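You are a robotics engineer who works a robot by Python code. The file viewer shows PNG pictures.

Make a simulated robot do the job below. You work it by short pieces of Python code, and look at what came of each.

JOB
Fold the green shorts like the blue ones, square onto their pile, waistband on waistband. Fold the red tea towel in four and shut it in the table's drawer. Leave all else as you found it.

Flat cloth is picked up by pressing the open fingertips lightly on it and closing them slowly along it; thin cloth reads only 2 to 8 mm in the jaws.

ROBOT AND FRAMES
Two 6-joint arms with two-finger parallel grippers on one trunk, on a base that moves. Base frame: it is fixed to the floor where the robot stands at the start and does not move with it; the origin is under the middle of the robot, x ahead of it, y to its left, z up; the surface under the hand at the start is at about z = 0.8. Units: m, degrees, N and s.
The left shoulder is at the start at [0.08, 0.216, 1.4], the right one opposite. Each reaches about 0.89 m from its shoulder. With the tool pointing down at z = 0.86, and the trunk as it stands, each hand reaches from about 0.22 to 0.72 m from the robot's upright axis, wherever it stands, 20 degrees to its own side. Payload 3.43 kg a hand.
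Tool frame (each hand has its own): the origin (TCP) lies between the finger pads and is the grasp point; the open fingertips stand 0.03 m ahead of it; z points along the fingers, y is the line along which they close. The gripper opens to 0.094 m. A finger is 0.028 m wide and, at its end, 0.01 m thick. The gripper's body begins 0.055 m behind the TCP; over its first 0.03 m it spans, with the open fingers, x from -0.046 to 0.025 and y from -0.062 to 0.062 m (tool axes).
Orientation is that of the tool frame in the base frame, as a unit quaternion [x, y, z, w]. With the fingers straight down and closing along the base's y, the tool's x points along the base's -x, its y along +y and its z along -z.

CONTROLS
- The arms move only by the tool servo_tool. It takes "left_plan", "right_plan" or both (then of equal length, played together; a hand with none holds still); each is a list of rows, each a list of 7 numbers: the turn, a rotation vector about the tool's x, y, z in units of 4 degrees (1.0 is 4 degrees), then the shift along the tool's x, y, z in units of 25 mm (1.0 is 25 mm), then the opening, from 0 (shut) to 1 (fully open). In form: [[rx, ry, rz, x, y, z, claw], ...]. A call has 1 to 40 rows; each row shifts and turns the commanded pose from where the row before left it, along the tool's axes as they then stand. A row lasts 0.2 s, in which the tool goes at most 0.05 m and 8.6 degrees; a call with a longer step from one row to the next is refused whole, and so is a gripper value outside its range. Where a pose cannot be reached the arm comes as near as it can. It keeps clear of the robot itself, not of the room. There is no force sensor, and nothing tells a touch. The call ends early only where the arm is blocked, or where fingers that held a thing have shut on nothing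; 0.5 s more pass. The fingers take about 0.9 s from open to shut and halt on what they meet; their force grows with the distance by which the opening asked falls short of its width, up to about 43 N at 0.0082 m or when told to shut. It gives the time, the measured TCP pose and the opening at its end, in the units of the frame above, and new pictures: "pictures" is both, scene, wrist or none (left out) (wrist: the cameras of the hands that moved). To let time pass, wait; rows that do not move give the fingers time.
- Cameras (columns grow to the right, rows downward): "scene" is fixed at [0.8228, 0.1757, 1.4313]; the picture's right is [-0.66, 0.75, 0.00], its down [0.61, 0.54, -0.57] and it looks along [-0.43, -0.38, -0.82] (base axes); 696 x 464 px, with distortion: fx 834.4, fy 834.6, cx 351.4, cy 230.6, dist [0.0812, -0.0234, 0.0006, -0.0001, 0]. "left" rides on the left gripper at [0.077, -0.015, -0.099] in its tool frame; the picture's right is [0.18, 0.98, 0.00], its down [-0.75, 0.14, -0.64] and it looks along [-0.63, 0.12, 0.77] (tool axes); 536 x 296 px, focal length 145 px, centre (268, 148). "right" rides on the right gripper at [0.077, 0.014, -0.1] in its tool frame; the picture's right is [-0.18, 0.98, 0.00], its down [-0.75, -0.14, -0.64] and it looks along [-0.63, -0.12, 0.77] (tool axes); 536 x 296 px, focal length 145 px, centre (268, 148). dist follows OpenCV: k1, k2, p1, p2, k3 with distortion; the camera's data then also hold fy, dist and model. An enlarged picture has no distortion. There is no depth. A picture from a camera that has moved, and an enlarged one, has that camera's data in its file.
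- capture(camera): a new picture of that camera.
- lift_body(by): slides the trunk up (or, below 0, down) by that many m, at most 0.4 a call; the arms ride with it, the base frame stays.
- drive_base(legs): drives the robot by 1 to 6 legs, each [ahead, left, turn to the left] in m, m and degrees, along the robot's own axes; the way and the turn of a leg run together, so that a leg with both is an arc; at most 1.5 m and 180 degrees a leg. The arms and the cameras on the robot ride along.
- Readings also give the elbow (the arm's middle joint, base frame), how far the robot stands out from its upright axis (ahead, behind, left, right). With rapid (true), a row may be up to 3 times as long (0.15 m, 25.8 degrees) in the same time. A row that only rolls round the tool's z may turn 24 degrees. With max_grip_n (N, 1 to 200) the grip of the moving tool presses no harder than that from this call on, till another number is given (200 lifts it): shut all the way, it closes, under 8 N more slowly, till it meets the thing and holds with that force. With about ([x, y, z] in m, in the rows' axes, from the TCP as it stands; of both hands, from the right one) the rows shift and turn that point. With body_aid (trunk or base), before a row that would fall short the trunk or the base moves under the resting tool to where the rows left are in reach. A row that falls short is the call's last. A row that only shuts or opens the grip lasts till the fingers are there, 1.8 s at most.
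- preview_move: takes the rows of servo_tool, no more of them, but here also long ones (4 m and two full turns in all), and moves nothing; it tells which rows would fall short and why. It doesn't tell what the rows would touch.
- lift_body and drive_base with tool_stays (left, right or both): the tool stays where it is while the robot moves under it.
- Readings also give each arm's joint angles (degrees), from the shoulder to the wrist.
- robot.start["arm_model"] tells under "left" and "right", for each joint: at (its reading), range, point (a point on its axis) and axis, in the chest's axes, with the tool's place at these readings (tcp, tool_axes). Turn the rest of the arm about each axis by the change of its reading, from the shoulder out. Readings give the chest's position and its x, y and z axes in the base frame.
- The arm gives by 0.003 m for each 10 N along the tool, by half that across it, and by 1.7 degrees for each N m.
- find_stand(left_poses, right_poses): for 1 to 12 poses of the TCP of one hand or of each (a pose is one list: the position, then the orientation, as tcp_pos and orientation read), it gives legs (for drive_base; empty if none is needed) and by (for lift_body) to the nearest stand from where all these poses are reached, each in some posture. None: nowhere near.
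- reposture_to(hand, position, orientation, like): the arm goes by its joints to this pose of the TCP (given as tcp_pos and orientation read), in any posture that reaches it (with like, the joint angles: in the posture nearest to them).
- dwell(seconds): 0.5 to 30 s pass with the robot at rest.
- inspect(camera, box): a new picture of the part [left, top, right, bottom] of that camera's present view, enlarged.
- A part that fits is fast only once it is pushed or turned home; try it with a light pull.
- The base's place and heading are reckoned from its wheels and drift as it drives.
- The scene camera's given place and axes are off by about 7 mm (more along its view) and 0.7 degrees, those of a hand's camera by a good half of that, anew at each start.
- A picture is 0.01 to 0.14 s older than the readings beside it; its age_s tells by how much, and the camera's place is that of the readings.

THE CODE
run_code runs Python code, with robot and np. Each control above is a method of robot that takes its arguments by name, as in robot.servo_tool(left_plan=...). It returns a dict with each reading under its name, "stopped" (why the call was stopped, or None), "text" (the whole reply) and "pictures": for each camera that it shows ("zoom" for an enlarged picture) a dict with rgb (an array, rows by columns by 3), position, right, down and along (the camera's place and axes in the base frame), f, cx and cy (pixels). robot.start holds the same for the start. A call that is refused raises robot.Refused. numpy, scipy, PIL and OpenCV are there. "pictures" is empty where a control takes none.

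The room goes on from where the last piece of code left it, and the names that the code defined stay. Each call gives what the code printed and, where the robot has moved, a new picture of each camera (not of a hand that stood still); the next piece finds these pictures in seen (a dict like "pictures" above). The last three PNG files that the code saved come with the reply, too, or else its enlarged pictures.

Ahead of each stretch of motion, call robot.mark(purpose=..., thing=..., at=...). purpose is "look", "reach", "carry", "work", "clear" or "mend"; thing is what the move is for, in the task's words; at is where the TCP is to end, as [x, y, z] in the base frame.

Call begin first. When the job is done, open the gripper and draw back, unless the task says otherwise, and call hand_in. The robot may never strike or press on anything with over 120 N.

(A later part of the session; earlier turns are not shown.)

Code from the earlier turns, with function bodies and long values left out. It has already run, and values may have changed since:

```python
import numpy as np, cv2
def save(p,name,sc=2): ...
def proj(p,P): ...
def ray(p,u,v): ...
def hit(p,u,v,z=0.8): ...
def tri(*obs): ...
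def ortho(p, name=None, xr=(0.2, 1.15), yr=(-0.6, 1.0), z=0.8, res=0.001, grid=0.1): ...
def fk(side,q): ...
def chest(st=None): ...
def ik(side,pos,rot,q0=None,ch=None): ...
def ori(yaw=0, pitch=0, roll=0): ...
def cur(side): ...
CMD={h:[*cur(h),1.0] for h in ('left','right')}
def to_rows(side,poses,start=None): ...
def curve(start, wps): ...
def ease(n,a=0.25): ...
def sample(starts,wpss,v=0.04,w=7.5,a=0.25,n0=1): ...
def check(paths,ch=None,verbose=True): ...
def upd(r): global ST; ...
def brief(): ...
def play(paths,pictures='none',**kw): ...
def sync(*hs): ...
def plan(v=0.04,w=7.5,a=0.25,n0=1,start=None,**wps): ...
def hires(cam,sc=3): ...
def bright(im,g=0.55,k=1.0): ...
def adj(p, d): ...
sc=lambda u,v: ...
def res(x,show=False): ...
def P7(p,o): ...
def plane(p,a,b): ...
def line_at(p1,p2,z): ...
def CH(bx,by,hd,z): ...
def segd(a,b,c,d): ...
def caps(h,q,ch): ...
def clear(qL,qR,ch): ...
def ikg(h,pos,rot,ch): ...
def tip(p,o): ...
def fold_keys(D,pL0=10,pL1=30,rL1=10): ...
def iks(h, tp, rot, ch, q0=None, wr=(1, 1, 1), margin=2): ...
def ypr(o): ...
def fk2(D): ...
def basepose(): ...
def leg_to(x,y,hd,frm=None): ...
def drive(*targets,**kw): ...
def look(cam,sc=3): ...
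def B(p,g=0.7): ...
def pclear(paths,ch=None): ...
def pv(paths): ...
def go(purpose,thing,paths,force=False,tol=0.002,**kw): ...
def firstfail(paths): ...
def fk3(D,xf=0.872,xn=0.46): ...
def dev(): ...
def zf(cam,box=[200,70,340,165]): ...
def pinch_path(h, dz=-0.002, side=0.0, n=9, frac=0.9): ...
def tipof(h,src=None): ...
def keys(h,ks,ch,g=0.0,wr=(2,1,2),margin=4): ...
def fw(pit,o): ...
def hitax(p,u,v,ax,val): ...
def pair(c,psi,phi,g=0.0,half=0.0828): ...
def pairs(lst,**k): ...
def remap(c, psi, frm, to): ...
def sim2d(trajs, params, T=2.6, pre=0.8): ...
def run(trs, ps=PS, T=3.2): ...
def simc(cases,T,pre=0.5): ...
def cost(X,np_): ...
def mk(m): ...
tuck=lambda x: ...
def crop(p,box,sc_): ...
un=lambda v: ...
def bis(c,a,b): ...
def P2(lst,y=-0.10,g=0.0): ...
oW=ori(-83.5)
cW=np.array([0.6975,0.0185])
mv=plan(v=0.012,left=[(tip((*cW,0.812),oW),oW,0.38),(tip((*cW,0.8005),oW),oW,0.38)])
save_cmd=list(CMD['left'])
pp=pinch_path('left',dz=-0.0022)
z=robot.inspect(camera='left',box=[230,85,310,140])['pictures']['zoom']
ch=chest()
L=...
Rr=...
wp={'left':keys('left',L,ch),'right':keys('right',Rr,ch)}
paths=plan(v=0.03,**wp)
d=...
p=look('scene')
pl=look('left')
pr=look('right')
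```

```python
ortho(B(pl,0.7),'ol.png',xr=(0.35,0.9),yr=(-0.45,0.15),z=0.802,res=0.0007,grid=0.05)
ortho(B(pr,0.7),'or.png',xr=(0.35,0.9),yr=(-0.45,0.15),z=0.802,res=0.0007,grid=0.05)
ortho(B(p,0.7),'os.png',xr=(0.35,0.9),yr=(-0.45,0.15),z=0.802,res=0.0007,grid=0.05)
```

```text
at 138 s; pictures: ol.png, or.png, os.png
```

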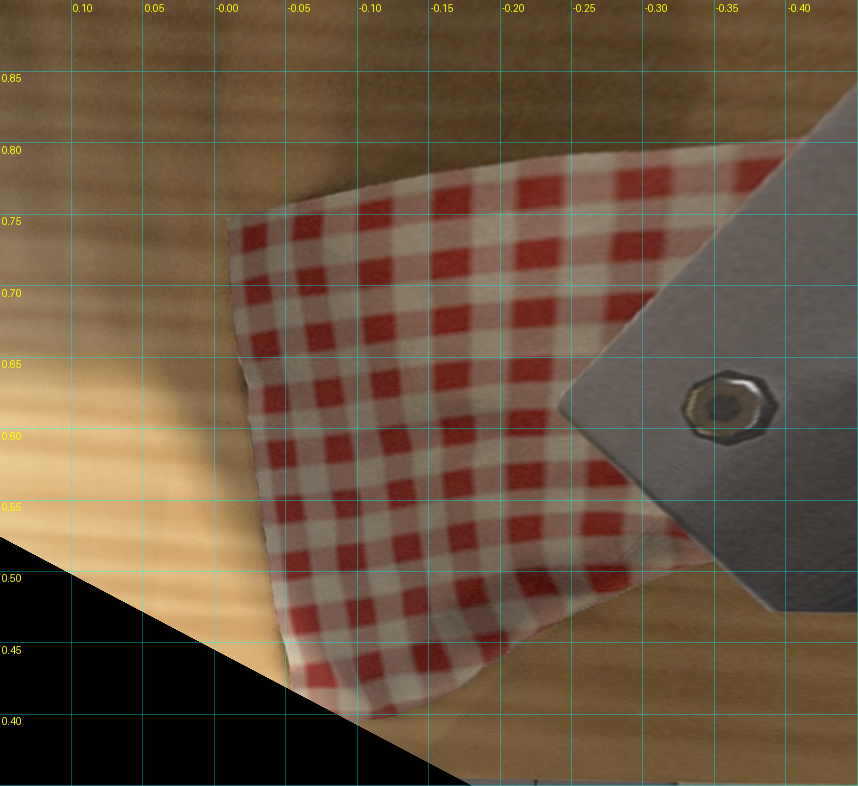

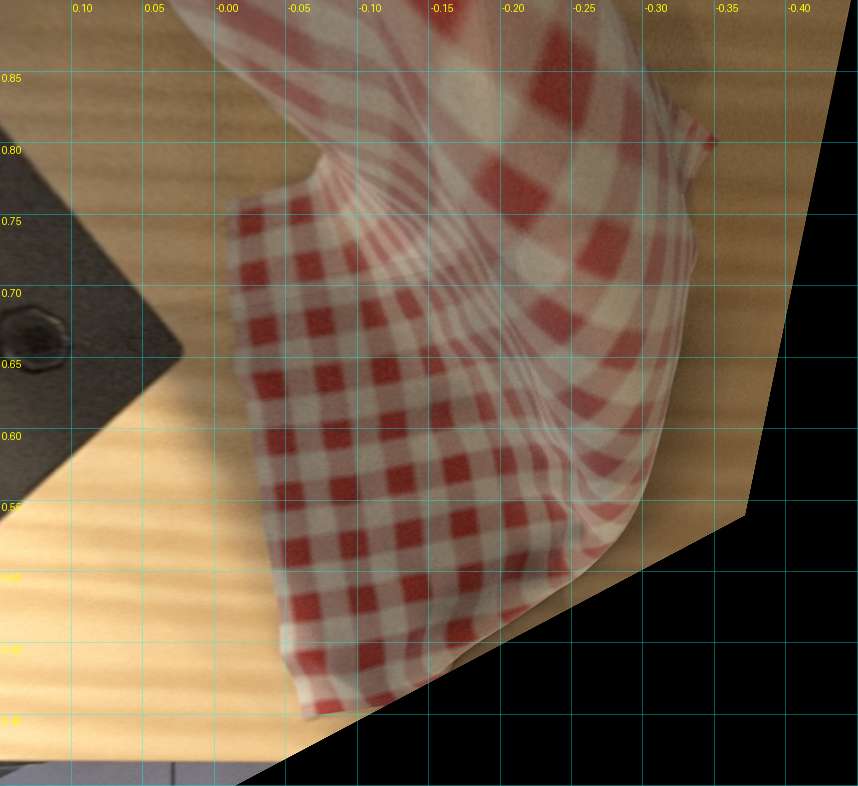

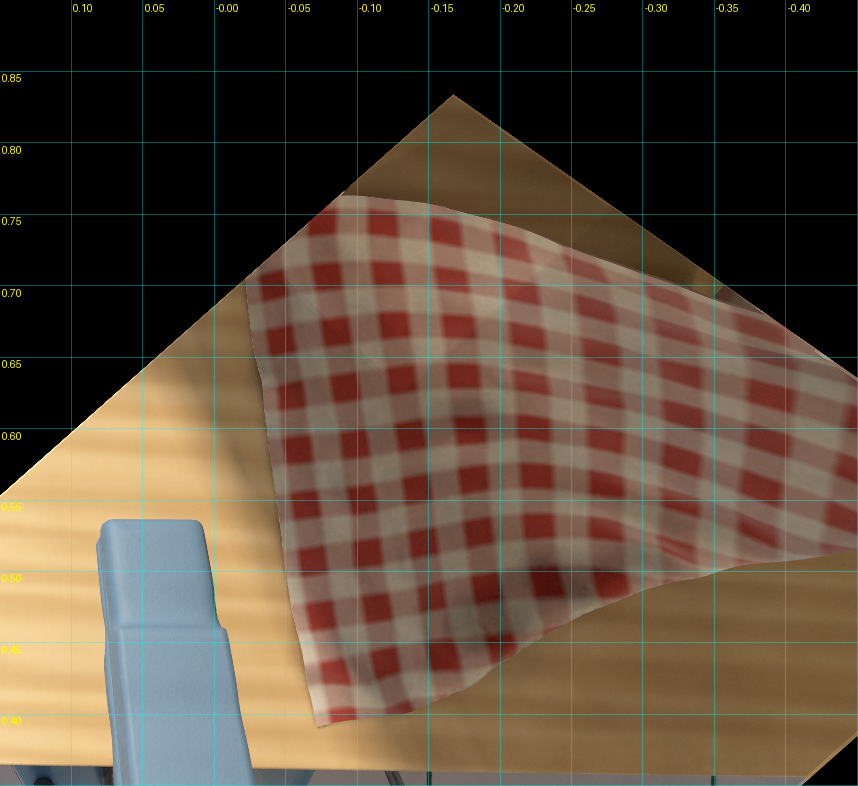

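```python
oW=ori(-38)
wp={'left':[(tip((0.715,0.06,1.03),fw(20,ori(-70))),fw(20,ori(-70)),0.45),(tip((0.727,-0.02,0.89),fw(3,ori(-45))),fw(3,ori(-45)),0.45),(tip((0.729,-0.042,0.828),oW),oW,0.45)],
    'right':[(tip((0.70,-0.332,1.13),fw(40,ori(90))),fw(40,ori(90)),0),(tip((0.70,-0.337,1.10),fw(36,ori(90))),fw(36,ori(90)),0),(tip((0.70,-0.34,1.085),fw(34,ori(90))),fw(34,ori(90)),0)]}
paths=plan(v=0.04,**wp)
r=go('mend','red tea towel corner',paths)
pl=look('left'); save(B(pl,0.7),'l.png',0.8)
ortho(B(pl,0.6),'ol.png',xr=(0.64,0.82),yr=(-0.14,0.06),z=0.802,res=0.00025,grid=0.02)
```

```text
left 13 rows err 0.0000 at 1 qmin [ -18.   25.   45.   -5. -112.  -87.] qmax [ -3.  40. 128.   0. -86. -20.] elbow zmin 1.061 dq 11.0
right 13 rows err 0.0000 at 1 qmin [   6.   21.  121.    4. -110.  -94.] qmax [   7.   24.  130.    4. -109.  -93.] elbow zmin 1.050 dq 1.0
clearance min 0.222 at 12
preview: every row is in reach
left [0.7289, -0.0432, 0.8574] [0.325, 0.946, 0.001, 0.0] w 0.0425 cmd [ 0.729 -0.042  0.858] q [-18.6, 40.4, 0.0, 45.3, -0.1, -85.7, -19.8]
right [0.6838, -0.3408, 1.1098] [-0.675, 0.677, -0.207, 0.208] w 0.002 cmd [ 0.6832 -0.34    1.1099] q [7.2, 21.1, 0.0, 121.5, 3.9, -108.5, -94.1]
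base [0.0979, -0.0771, 0.4] chest [0.1021, -0.0803, 1.3748] out [0.68, 0.4, 0.34, 0.37] t 141.5
at 142 s; pictures: scene, right, left, l.png, ol.png
```

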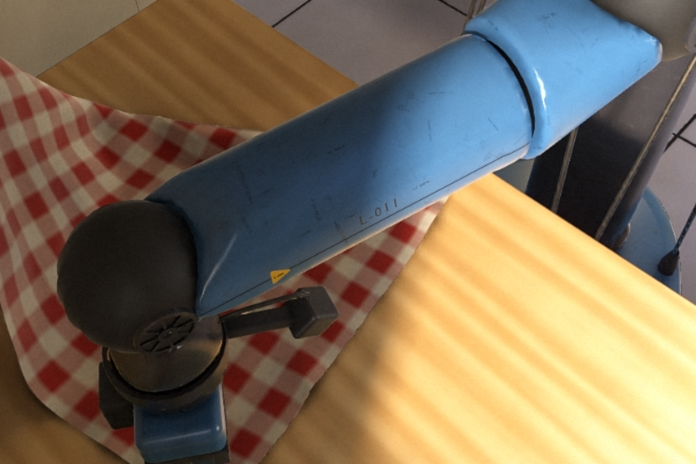

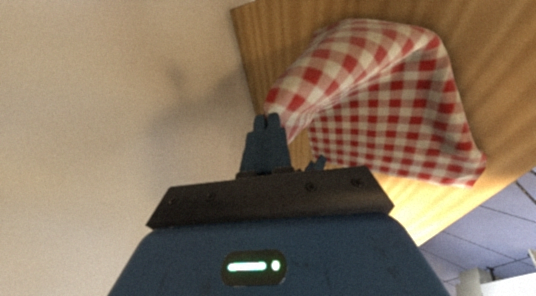

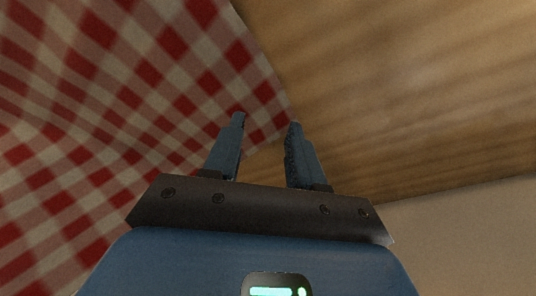

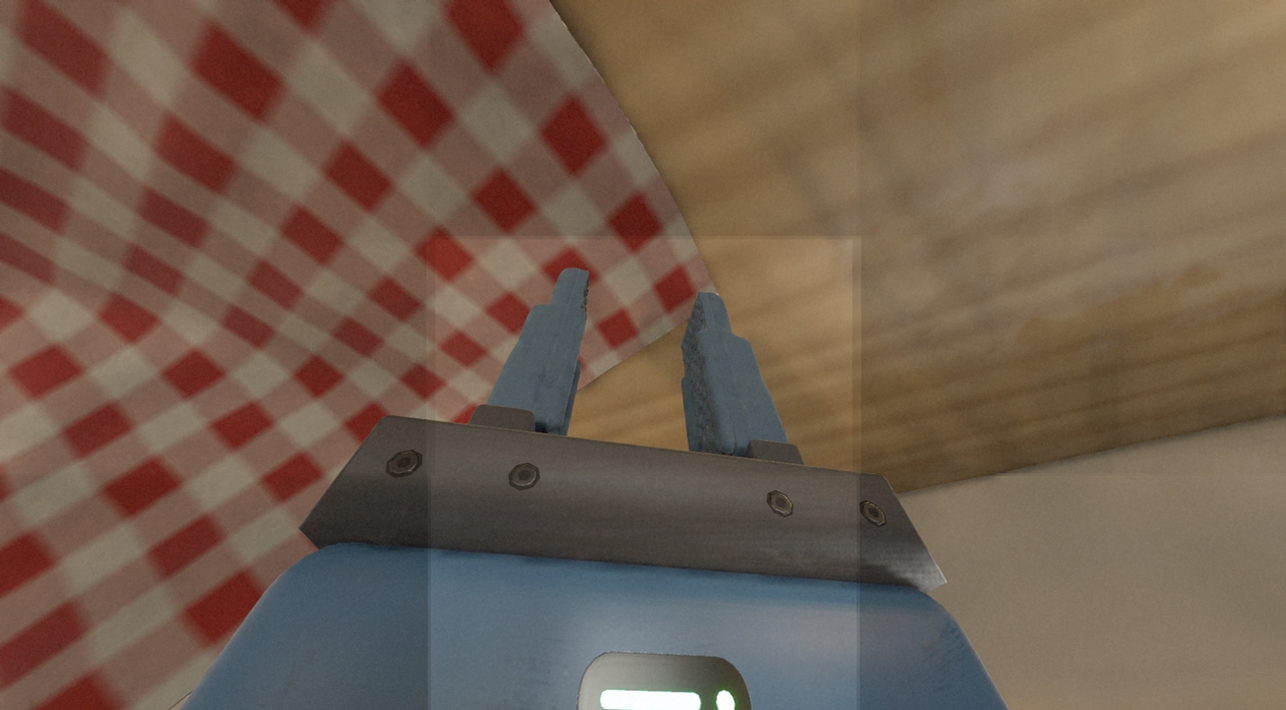

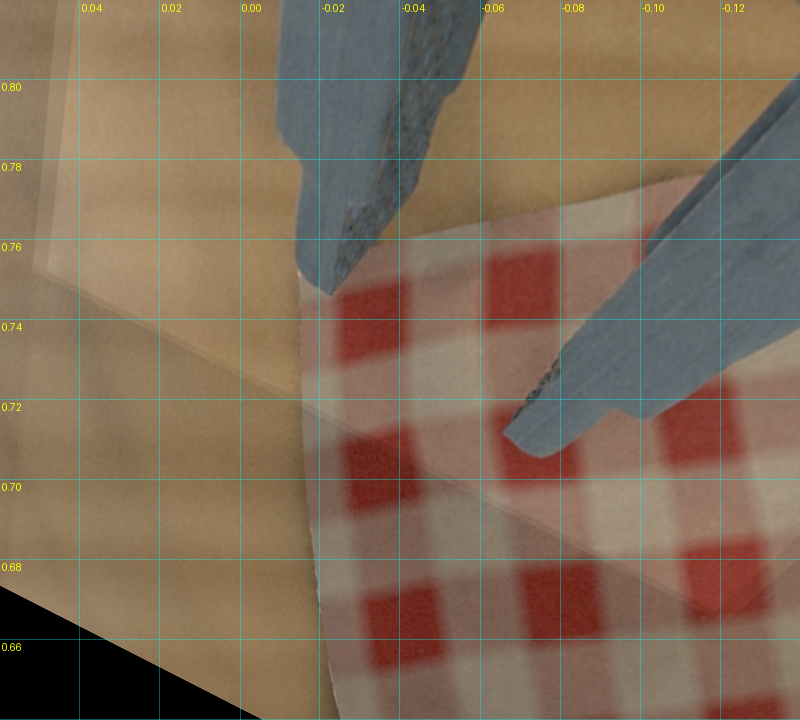

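```python
oW=ori(-36.5)
cW=np.array([0.7312,-0.0460])
mv=plan(v=0.012,left=[(tip((*cW,0.812),oW),oW,0.45),(tip((*cW,0.8005),oW),oW,0.45)])
save_cmd=list(CMD['left']); CMD['left']=list(mv['left'][-1]); pp=pinch_path('left',dz=-0.0018,n=8); CMD['left']=save_cmd
r=go('mend','red tea towel corner',{'left':mv['left']+pp})
z=robot.inspect(camera='left',box=[210,70,330,150])['pictures']['zoom']; save(B(z,0.6),'z.png',1.5)
```

```text
left 15 rows err 0.0000 at 3 qmin [-19.  42.  33.  -0. -83. -19.] qmax [-19.  44.  42.  -0. -77. -18.] elbow zmin 1.129 dq 5.0
clearance min 0.221 at 0
preview: every row is in reach
left [0.7328, -0.0471, 0.8315] [0.316, 0.949, 0.001, 0.005] w 0.0032 cmd [ 0.7312 -0.046   0.8287] q [-18.9, 44.0, 0.0, 33.7, -0.1, -77.2, -18.4]
right [0.6827, -0.3403, 1.1095] [-0.674, 0.677, -0.208, 0.208] w 0.002 cmd [ 0.6832 -0.34    1.1099] q [7.2, 21.0, 0.0, 121.5, 3.9, -108.4, -94.1]
base [0.0979, -0.0771, 0.4] chest [0.1011, -0.0803, 1.3748] out [0.68, 0.4, 0.34, 0.37] t 151.3
at 151 s; pictures: scene, left, z.png
```

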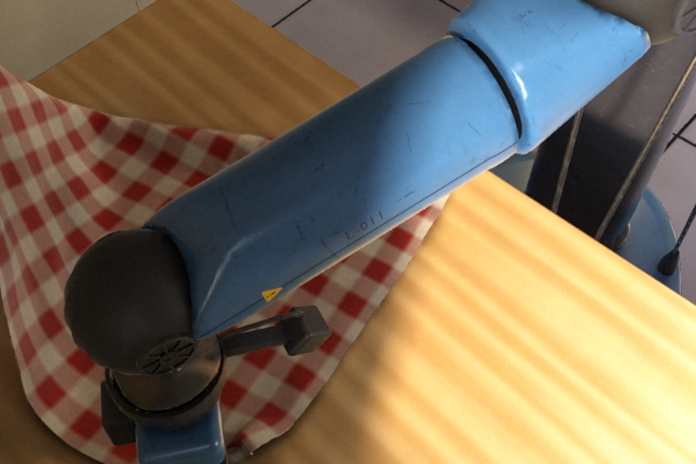

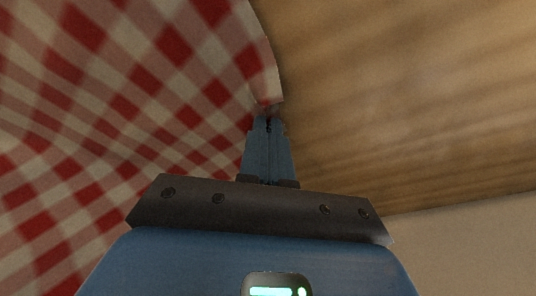

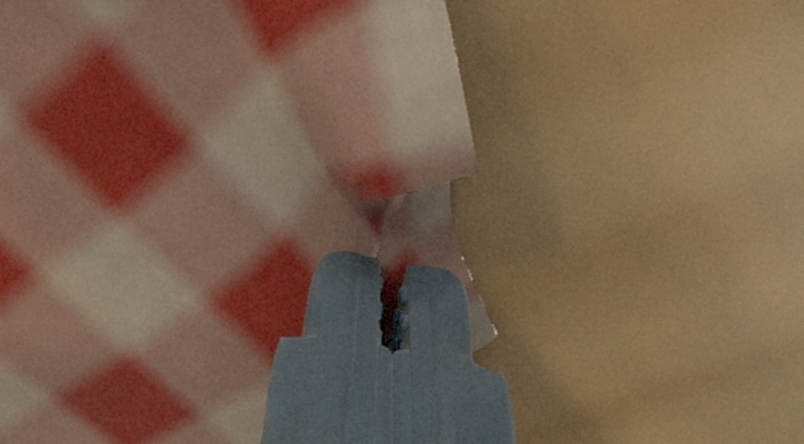

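```python
ch=chest()
L=[((0.729,-0.044,0.84),ori(-39)),((0.715,0.02,0.96),fw(10,ori(-62))),((0.705,0.095,1.08),fw(28,ori(-82))),((0.70,0.124,1.16),fw(44,ori(-90)))]
Rr=[((0.70,-0.34,1.09),fw(35,ori(90))),((0.70,-0.336,1.11),fw(38,ori(90))),((0.70,-0.33,1.14),fw(42,ori(90))),((0.70,-0.324,1.16),fw(44,ori(90)))]
wp={'left':keys('left',L,ch),'right':keys('right',Rr,ch)}
paths=plan(v=0.03,**wp)
def gap(paths): return np.round([np.linalg.norm((a[0]+a[1].apply([0,0,.03]))-(b[0]+b[1].apply([0,0,.03]))) for a,b in zip(paths['left'],paths['right'])],3)
print(gap(paths))
r=go('work','red tea towel',paths)
p=look('scene'); save(B(p,0.8),'s.png',0.6)
pl=look('left'); pr=look('right'); save(B(pl,0.7),'l.png',0.8); save(B(pr,0.7),'r.png',0.8)
```

```text
left [ 0.729 -0.044  0.84 ] [-39   0   0] [-19.  40.  48.   0. -88. -21.] 0.0
  left [0.715 0.02  0.96 ] [-62   5   9] [ -14.   29.   88.   -2. -108.  -50.] 0.0
  left [0.705 0.095 1.08 ] [-83   4  30] [  -6.   24.  117.   -3. -111.  -78.] 0.0
  left [0.7   0.124 1.16 ] [-90   0  44] [  -2.   25.  129.   -1. -110.  -89.] 0.0
  right [ 0.7  -0.34  1.09] [ 90   0 -35] [   7.   21.  122.    4. -108.  -94.] 0.0
  right [ 0.7   -0.336  1.11 ] [ 90   0 -38] [   7.   22.  125.    4. -108.  -94.] 0.0
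  right [ 0.7  -0.33  1.14] [ 90   0 -42] [   6.   23.  128.    4. -109.  -93.] 0.0
  right [ 0.7   -0.324  1.16 ] [ 90   0 -44] [   5.   24.  130.    3. -110.  -92.] 0.0
[0.405 0.397 0.387 0.379 0.376 0.378 0.383 0.387 0.394 0.402 0.411 0.42
 0.427 0.434 0.439 0.443 0.446 0.448]
left 18 rows err 0.0000 at 15 qmin [ -19.   24.   37.   -5. -111.  -89.] qmax [ -2.  43. 129.   0. -80. -19.] elbow zmin 1.059 dq 9.0
right 18 rows err 0.0000 at 3 qmin [   5.   21.  121.    3. -110.  -94.] qmax [   7.   24.  130.    4. -108.  -92.] elbow zmin 1.050 dq 1.0
clearance min 0.219 at 2
preview: every row is in reach
left [0.6779, 0.1235, 1.1807] [0.655, 0.655, 0.266, 0.267] w 0.0018 cmd [0.6792 0.124  1.1816] q [-2.5, 24.1, 0.0, 129.7, -1.4, -109.6, -89.0]
right [0.6788, -0.3239, 1.1808] [-0.656, 0.656, -0.266, 0.263] w 0.0022 cmd [ 0.6792 -0.324   1.1816] q [5.0, 24.1, 0.0, 130.0, 3.1, -110.2, -92.3]
base [0.0979, -0.0771, 0.4] chest [0.1019, -0.0802, 1.3748] out [0.61, 0.4, 0.34, 0.37] t 155.3
at 158 s; pictures: scene, right, left, s.png, l.png, r.png
```

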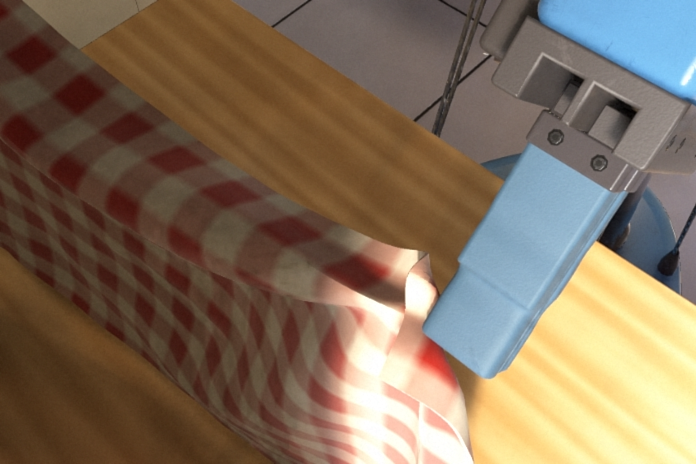

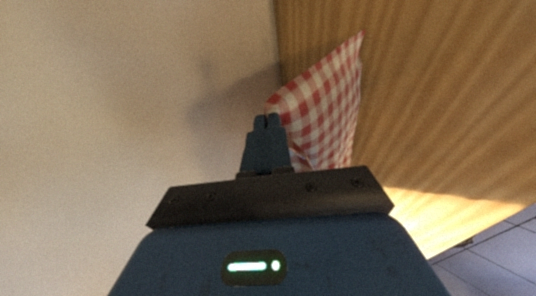

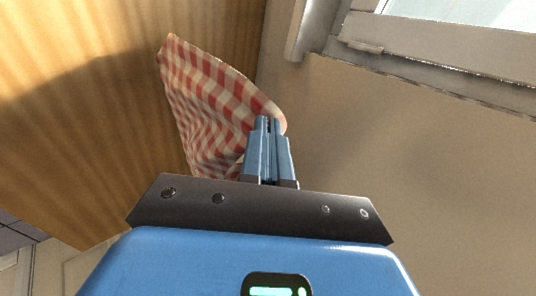

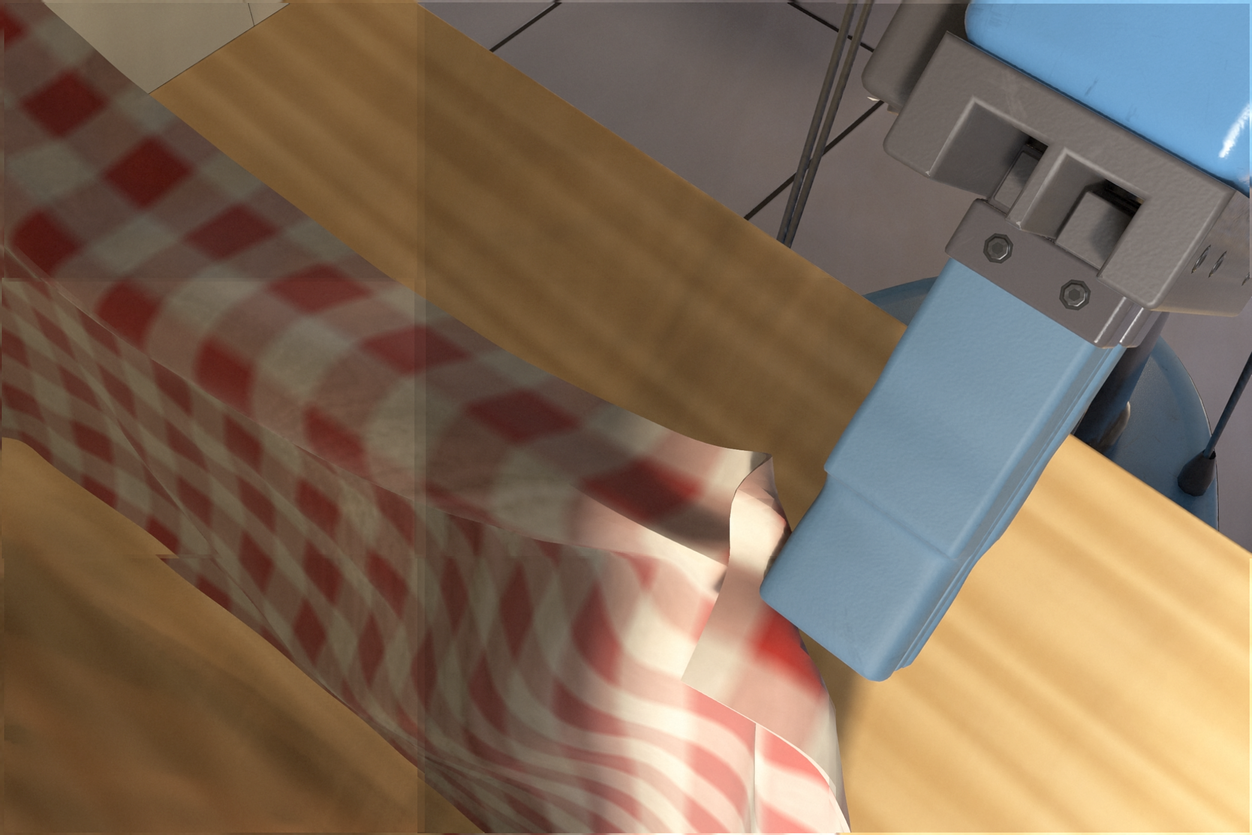

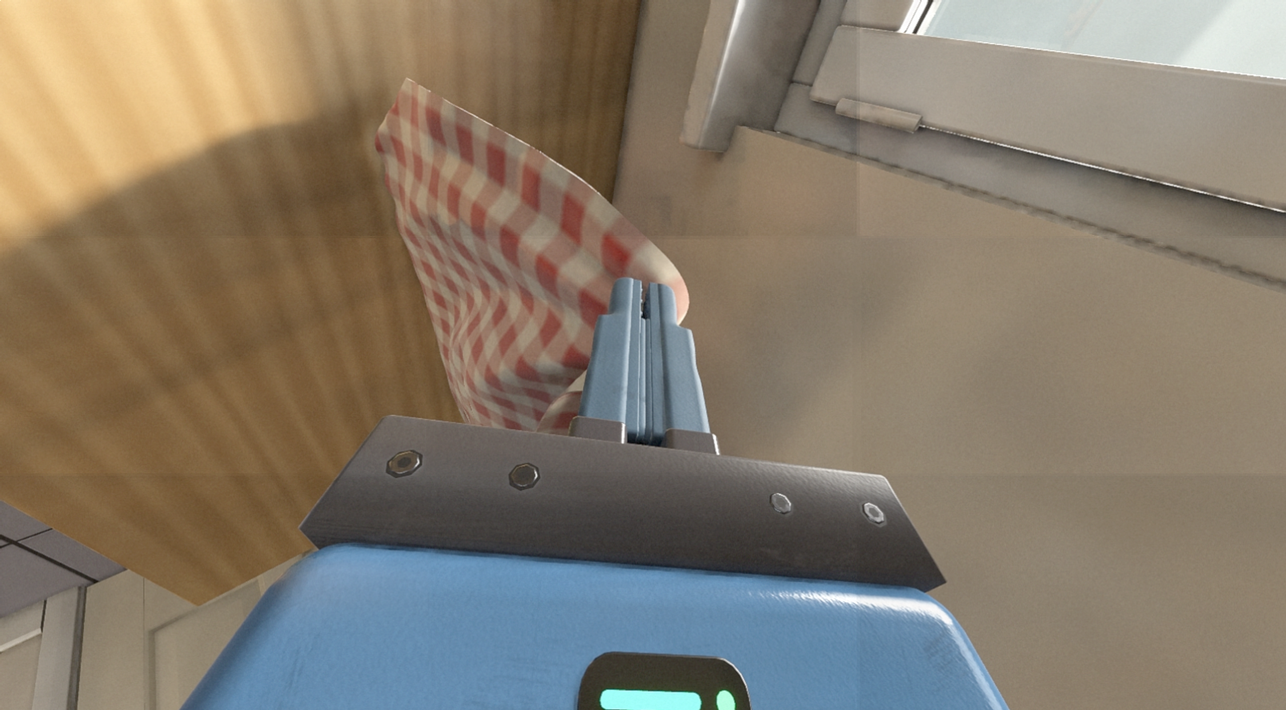

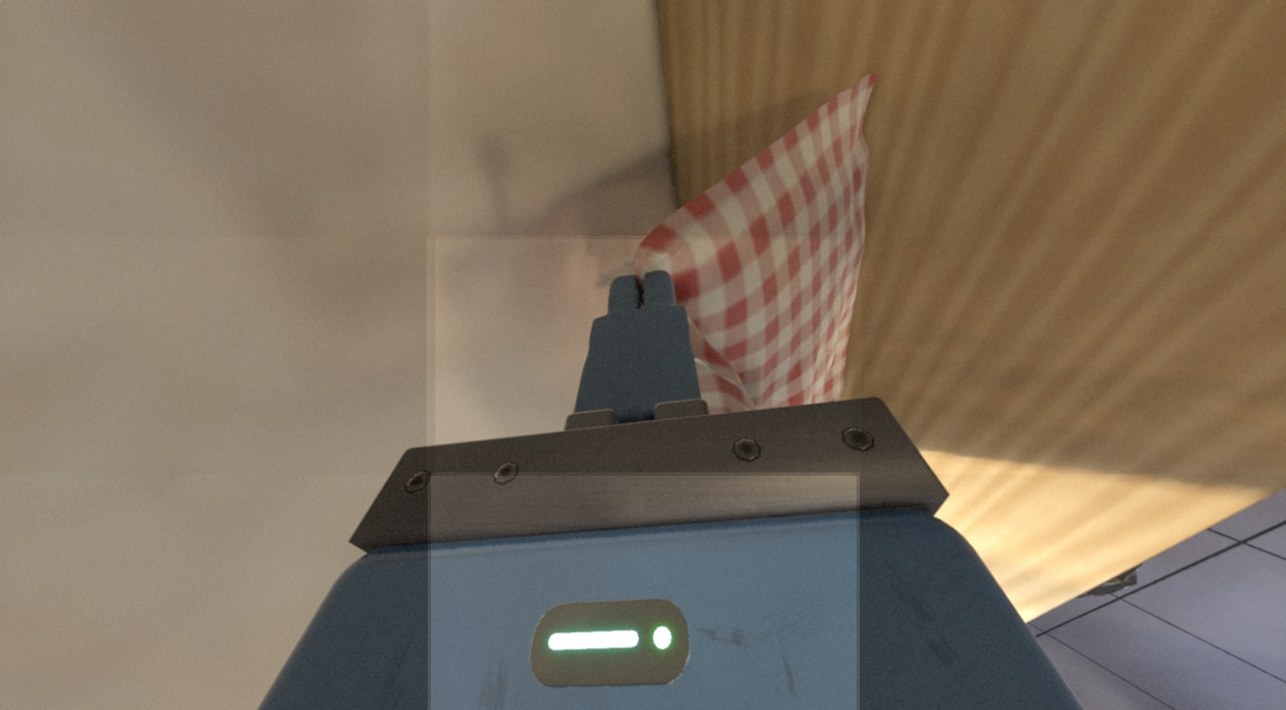

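```python
p=look('scene'); save(B(p,0.8),'s.png',0.6)
pl=look('left'); pr=look('right')
z=robot.inspect(camera='left',box=[220,85,310,145])['pictures']['zoom']; save(B(z,0.6),'z.png',1.2)
z=robot.inspect(camera='right',box=[220,85,310,145])['pictures']['zoom']; save(B(z,0.6),'z2.png',1.2)
```

```text
at 158 s; pictures: s.png, z.png, z2.png
```

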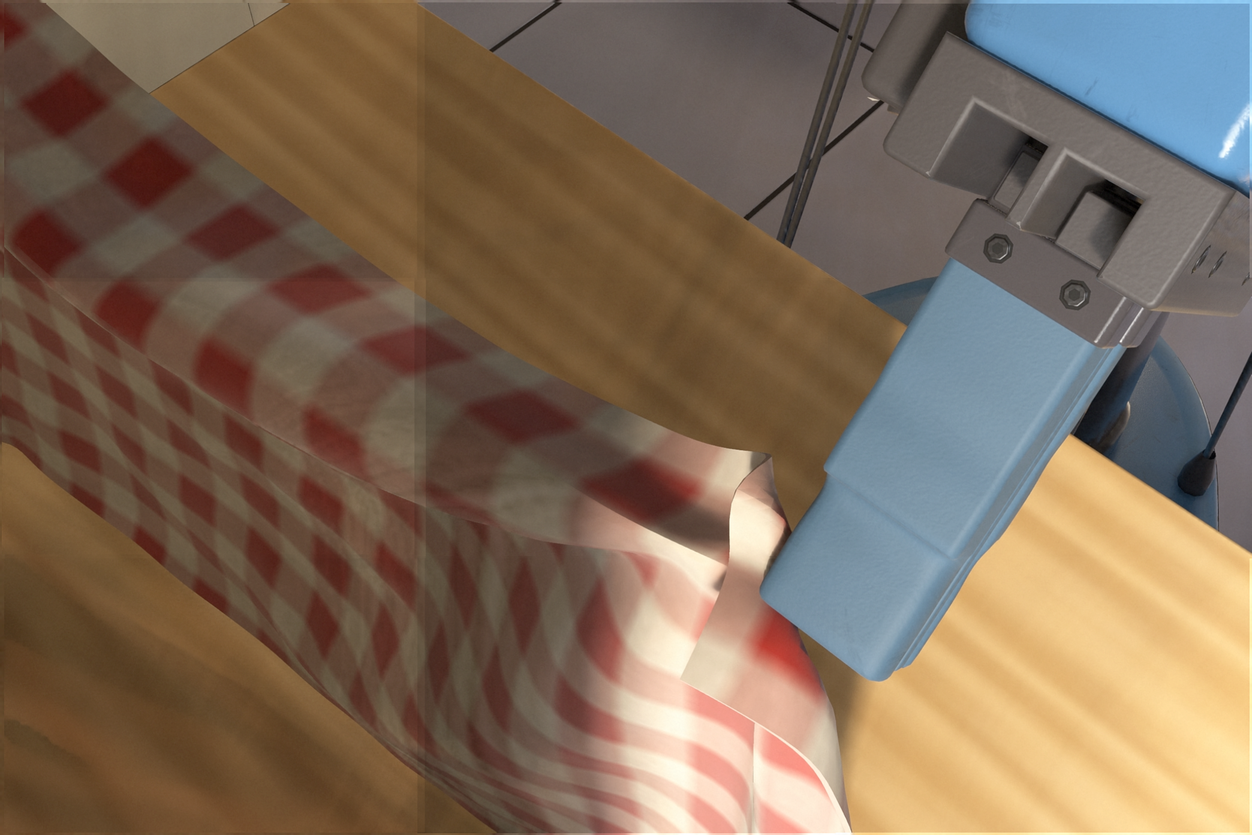

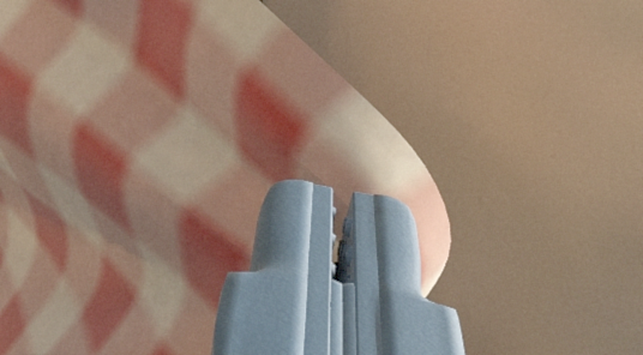

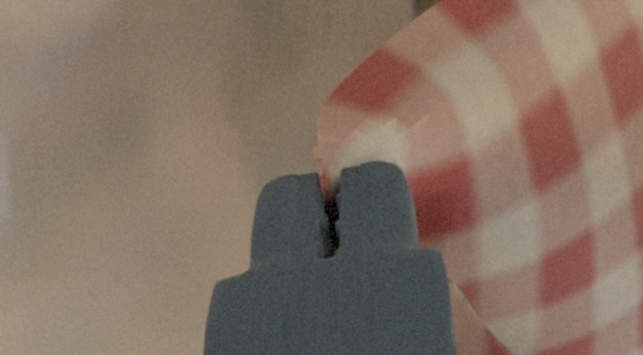

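```python
for nm,P_,uv in(('C2',pl,(407/0.8,80/0.8)),('RR',pr,(873/0.8,75/0.8))):
    for z in (0.80,0.82,0.84): print(nm,z,hit(P_,*uv,z).round(3))
for uv in((0,440),(160,565),(300,675),(490,833)):
    print(uv,[hit(p,uv[0]/0.6,uv[1]/0.6,z).round(3) for z in(0.81,0.84)])
save(B(pl,0.7),'l.png',0.8); save(B(pr,0.7),'r.png',0.8)
```

```text
C2 0.8 [0.727 0.152 0.8  ]
C2 0.82 [0.721 0.155 0.82 ]
C2 0.84 [0.716 0.157 0.84 ]
RR 0.8 [ 0.743 -0.359  0.8  ]
RR 0.82 [ 0.736 -0.361  0.82 ]
RR 0.84 [ 0.73  -0.363  0.84 ]
(0, 440) [array([ 0.719, -0.327,  0.81 ]), array([ 0.723, -0.303,  0.84 ])]
(160, 565) [array([ 0.711, -0.214,  0.81 ]), array([ 0.716, -0.195,  0.84 ])]
(300, 675) [array([ 0.704, -0.124,  0.81 ]), array([ 0.71 , -0.109,  0.84 ])]
(490, 833) [array([ 0.699, -0.012,  0.81 ]), array([ 0.705, -0.003,  0.84 ])]
at 158 s; pictures: l.png, r.png
```

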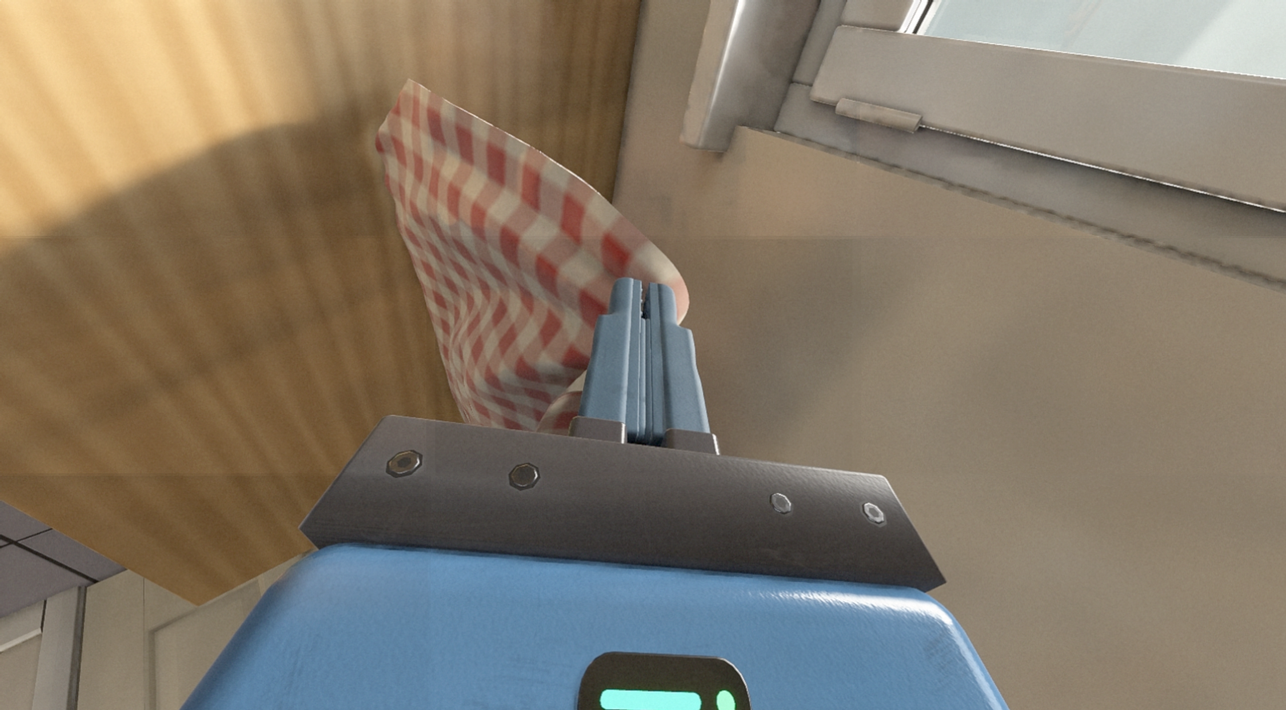

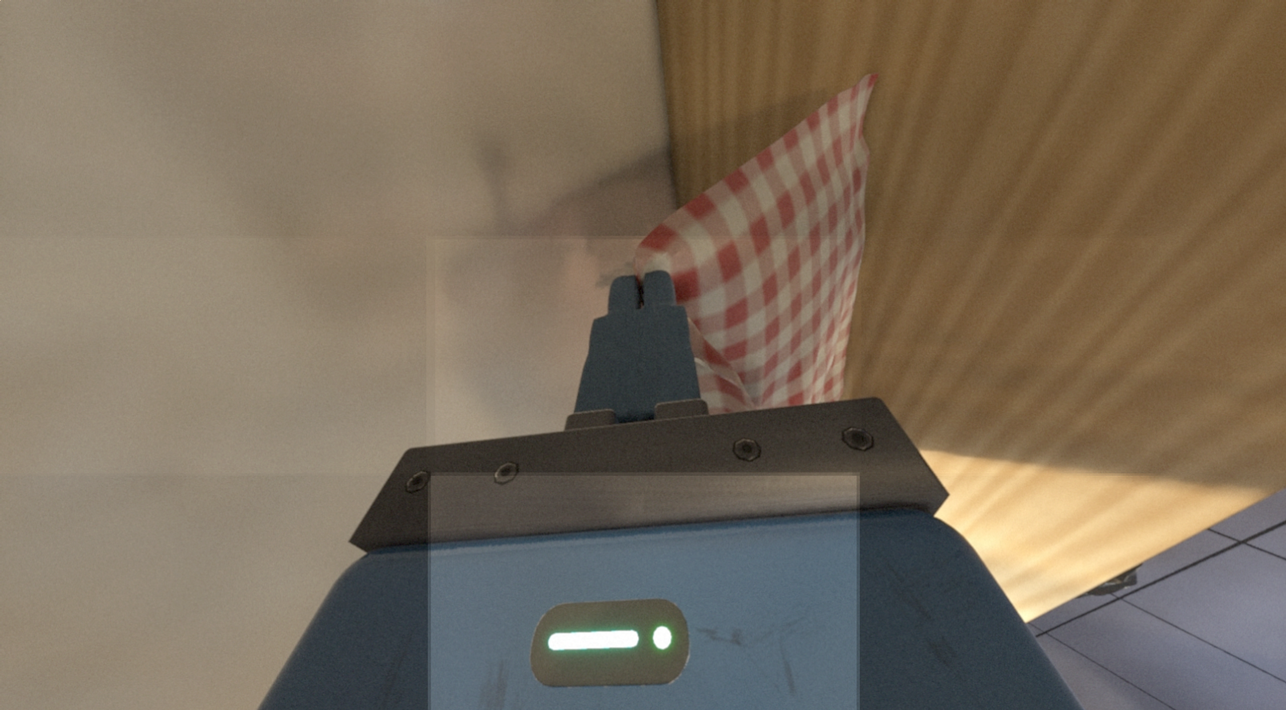

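```python
ch=chest()
pts=[(0.672,1.14,43),(0.625,1.098,39),(0.57,1.04,33),(0.53,0.99,27)]
wp={'left':keys('left',[((x,0.124,z),fw(ph,ori(-90))) for x,z,ph in pts],ch),'right':keys('right',[((x,-0.324,z),fw(ph,ori(90))) for x,z,ph in pts],ch)}
paths=plan(v=0.022,**wp)
r=go('work','red tea towel',paths)
p=look('scene'); save(B(p,0.8),'s.png',0.6)
pl=look('left'); pr=look('right'); save(B(pl,0.7),'l.png',0.8); save(B(pr,0.7),'r.png',0.8)
```

```text
left [0.672 0.124 1.14 ] [-90   0  43] [  -3.   19.  134.   -2. -110.  -89.] 0.0
  left [0.625 0.124 1.098] [-90   0  39] [  -3.   11.  139.   -2. -110.  -89.] 0.0
  left [0.57  0.124 1.04 ] [-90   0  33] [  -3.   -0.  142.   -2. -108.  -88.] 0.0
  left [0.53  0.124 0.99 ] [-90   0  27] [  -3.   -8.  141.   -1. -106.  -88.] 0.0
  right [ 0.672 -0.324  1.14 ] [ 90   0 -43] [   6.   19.  134.    4. -110.  -92.] 0.0
  right [ 0.625 -0.324  1.098] [ 90   0 -39] [   6.   11.  139.    4. -111.  -93.] 0.0
  right [ 0.57  -0.324  1.04 ] [ 90   0 -33] [   7.   -1.  142.    4. -108.  -94.] 0.0
  right [ 0.53  -0.324  0.99 ] [ 90   0 -27] [   7.   -8.  141.    3. -106.  -95.] 0.0
left 14 rows err 0.0000 at 0 qmin [  -3.   -8.  130.   -2. -111.  -89.] qmax [  -2.   23.  142.   -1. -106.  -88.] elbow zmin 1.011 dq 3.0
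right 14 rows err 0.0000 at 4 qmin [   5.   -8.  131.    3. -111.  -95.] qmax [   7.   23.  142.    4. -106.  -92.] elbow zmin 1.011 dq 3.0
clearance min 0.320 at 13
preview: every row is in reach
left [0.5161, 0.1239, 1.0147] [0.686, 0.688, 0.165, 0.168] w 0.0018 cmd [0.5164 0.124  1.0167] q [-3.2, -8.5, 0.0, 140.8, -1.1, -105.1, -87.6]
right [0.5163, -0.3248, 1.0159] [-0.687, 0.688, -0.168, 0.166] w 0.002 cmd [ 0.5164 -0.324   1.0167] q [7.5, -8.8, 0.0, 141.3, 3.1, -105.3, -95.3]
base [0.0979, -0.0771, 0.4] chest [0.1017, -0.0802, 1.3748] out [0.44, 0.4, 0.34, 0.37] t 161.0
at 161 s; pictures: scene, right, left, s.png, l.png, r.png
```

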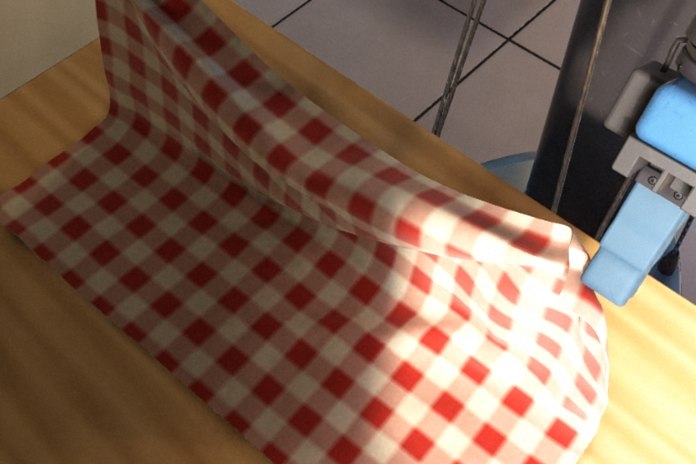

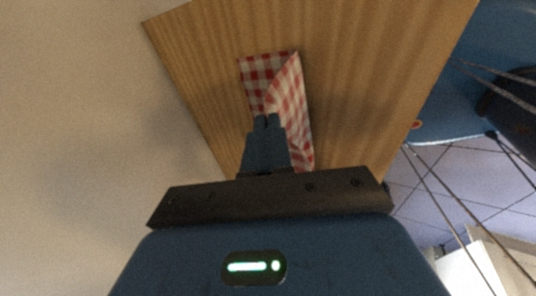

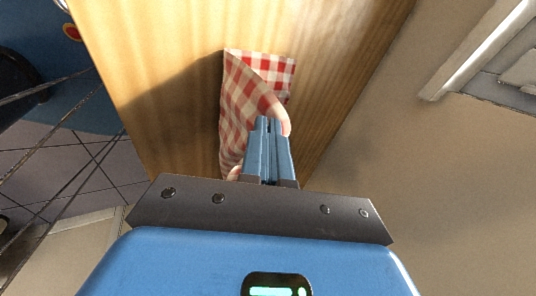

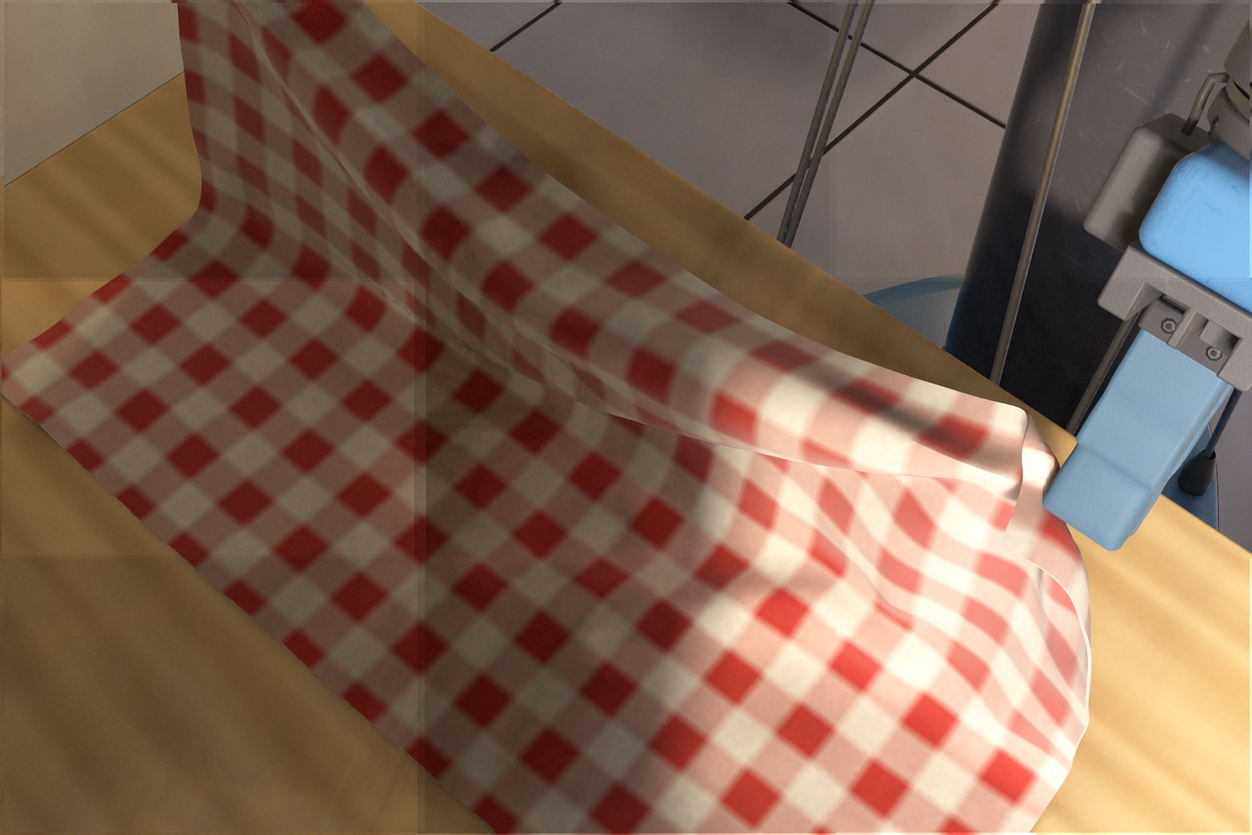

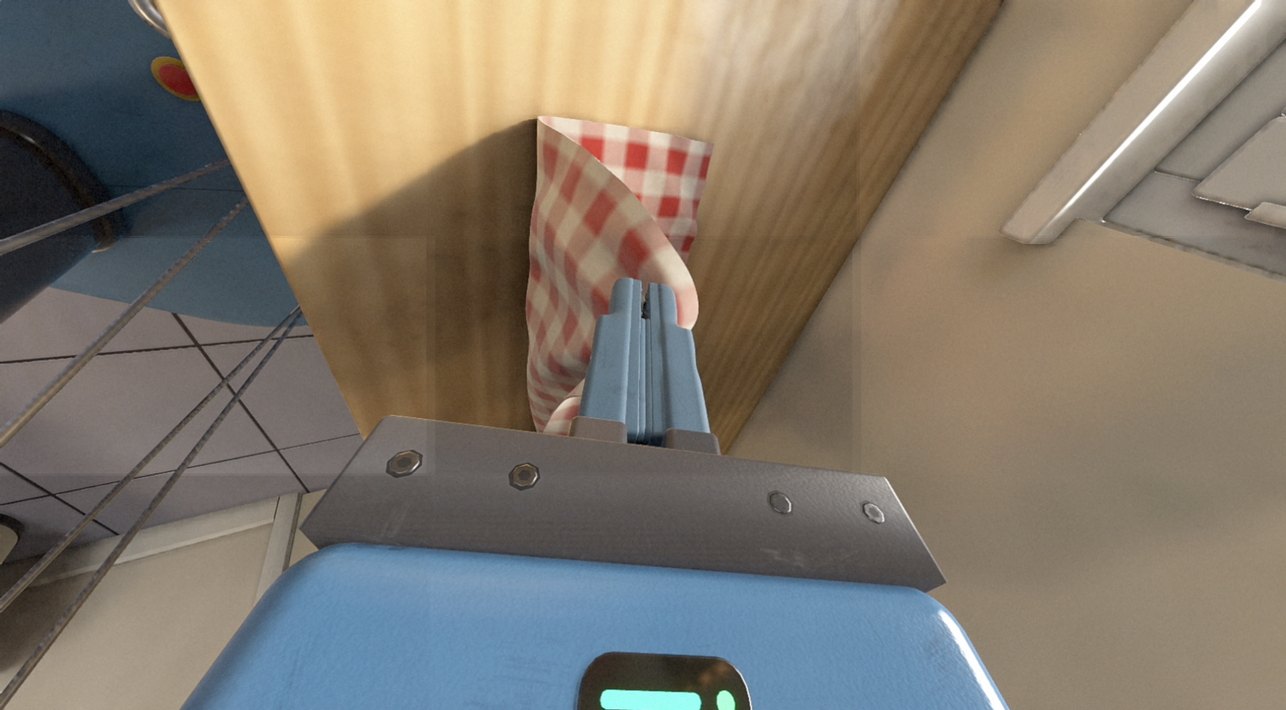

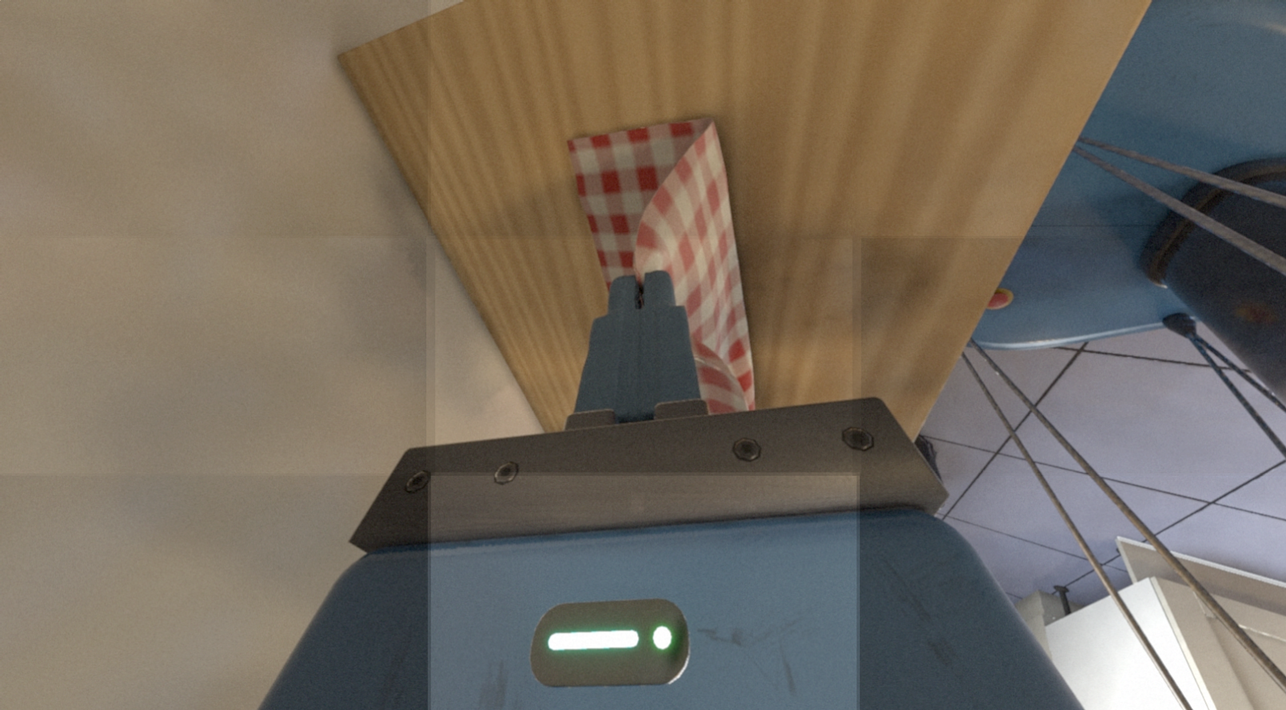

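```python
print('C2',hit(pl,712/0.8,144/0.8,0.802).round(4),'bend',hit(pl,540/0.8,117/0.8,0.81).round(4))
print('RR',hit(pr,568/0.8,141/0.8,0.802).round(4),'bend',hit(pr,712/0.8,119/0.8,0.81).round(4))
for uv in((3,393),(160,537),(340,690),(495,830),(1033,830),(1070,770),(100,290),(180,232)):
    print(uv,hit(p,uv[0]/0.6,uv[1]/0.6,0.802).round(3))
# held hem: red cells of 2nd row; fit 3D chain with 0.038 spacing
cells=[(322,15),(380,75),(440,132),(502,187),(567,235),(635,277),(708,316),(785,354),(868,393),(955,433)]
for x in (0.50,0.52,0.53):
    Q=np.array([hitax(p,u/0.6,v/0.6,0,x) for u,v in cells]); print(x,Q[:,1].round(3),Q[:,2].round(3),np.linalg.norm(np.diff(Q,axis=0),axis=1).round(3))
ortho(B(p,0.7),'os.png',xr=(0.4,0.8),yr=(-0.45,0.25),z=0.802,res=0.0006,grid=0.05)
```

```text
C2 [0.6839 0.162  0.802 ] bend [0.529  0.1634 0.81  ]
RR [ 0.7065 -0.363   0.802 ] bend [ 0.5629 -0.3652  0.81  ]
(3, 393) [ 0.699 -0.357  0.802]
(160, 537) [ 0.7   -0.231  0.802]
(340, 690) [ 0.696 -0.109  0.802]
(495, 830) [ 0.696 -0.013  0.802]
(1033, 830) [0.546 0.156 0.802]
(1070, 770) [0.513 0.153 0.802]
(100, 290) [ 0.626 -0.374  0.802]
(180, 232) [ 0.572 -0.375  0.802]
0.5 [-0.303 -0.267 -0.229 -0.189 -0.149 -0.108 -0.067 -0.026  0.014  0.053] [0.947 0.932 0.92  0.911 0.909 0.912 0.919 0.928 0.938 0.948] [0.039 0.04  0.04  0.041 0.041 0.042 0.042 0.042 0.04 ]
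0.52 [-0.274 -0.239 -0.203 -0.167 -0.129 -0.09  -0.052 -0.014  0.024  0.061] [0.976 0.963 0.952 0.943 0.941 0.944 0.95  0.959 0.968 0.978] [0.037 0.037 0.038 0.038 0.038 0.039 0.039 0.039 0.038]
0.53 [-0.259 -0.226 -0.191 -0.155 -0.119 -0.082 -0.044 -0.008  0.029  0.064] [0.991 0.978 0.967 0.959 0.957 0.96  0.966 0.974 0.984 0.993] [0.036 0.036 0.036 0.037 0.037 0.038 0.038 0.038 0.037]
at 161 s; pictures: os.png
```

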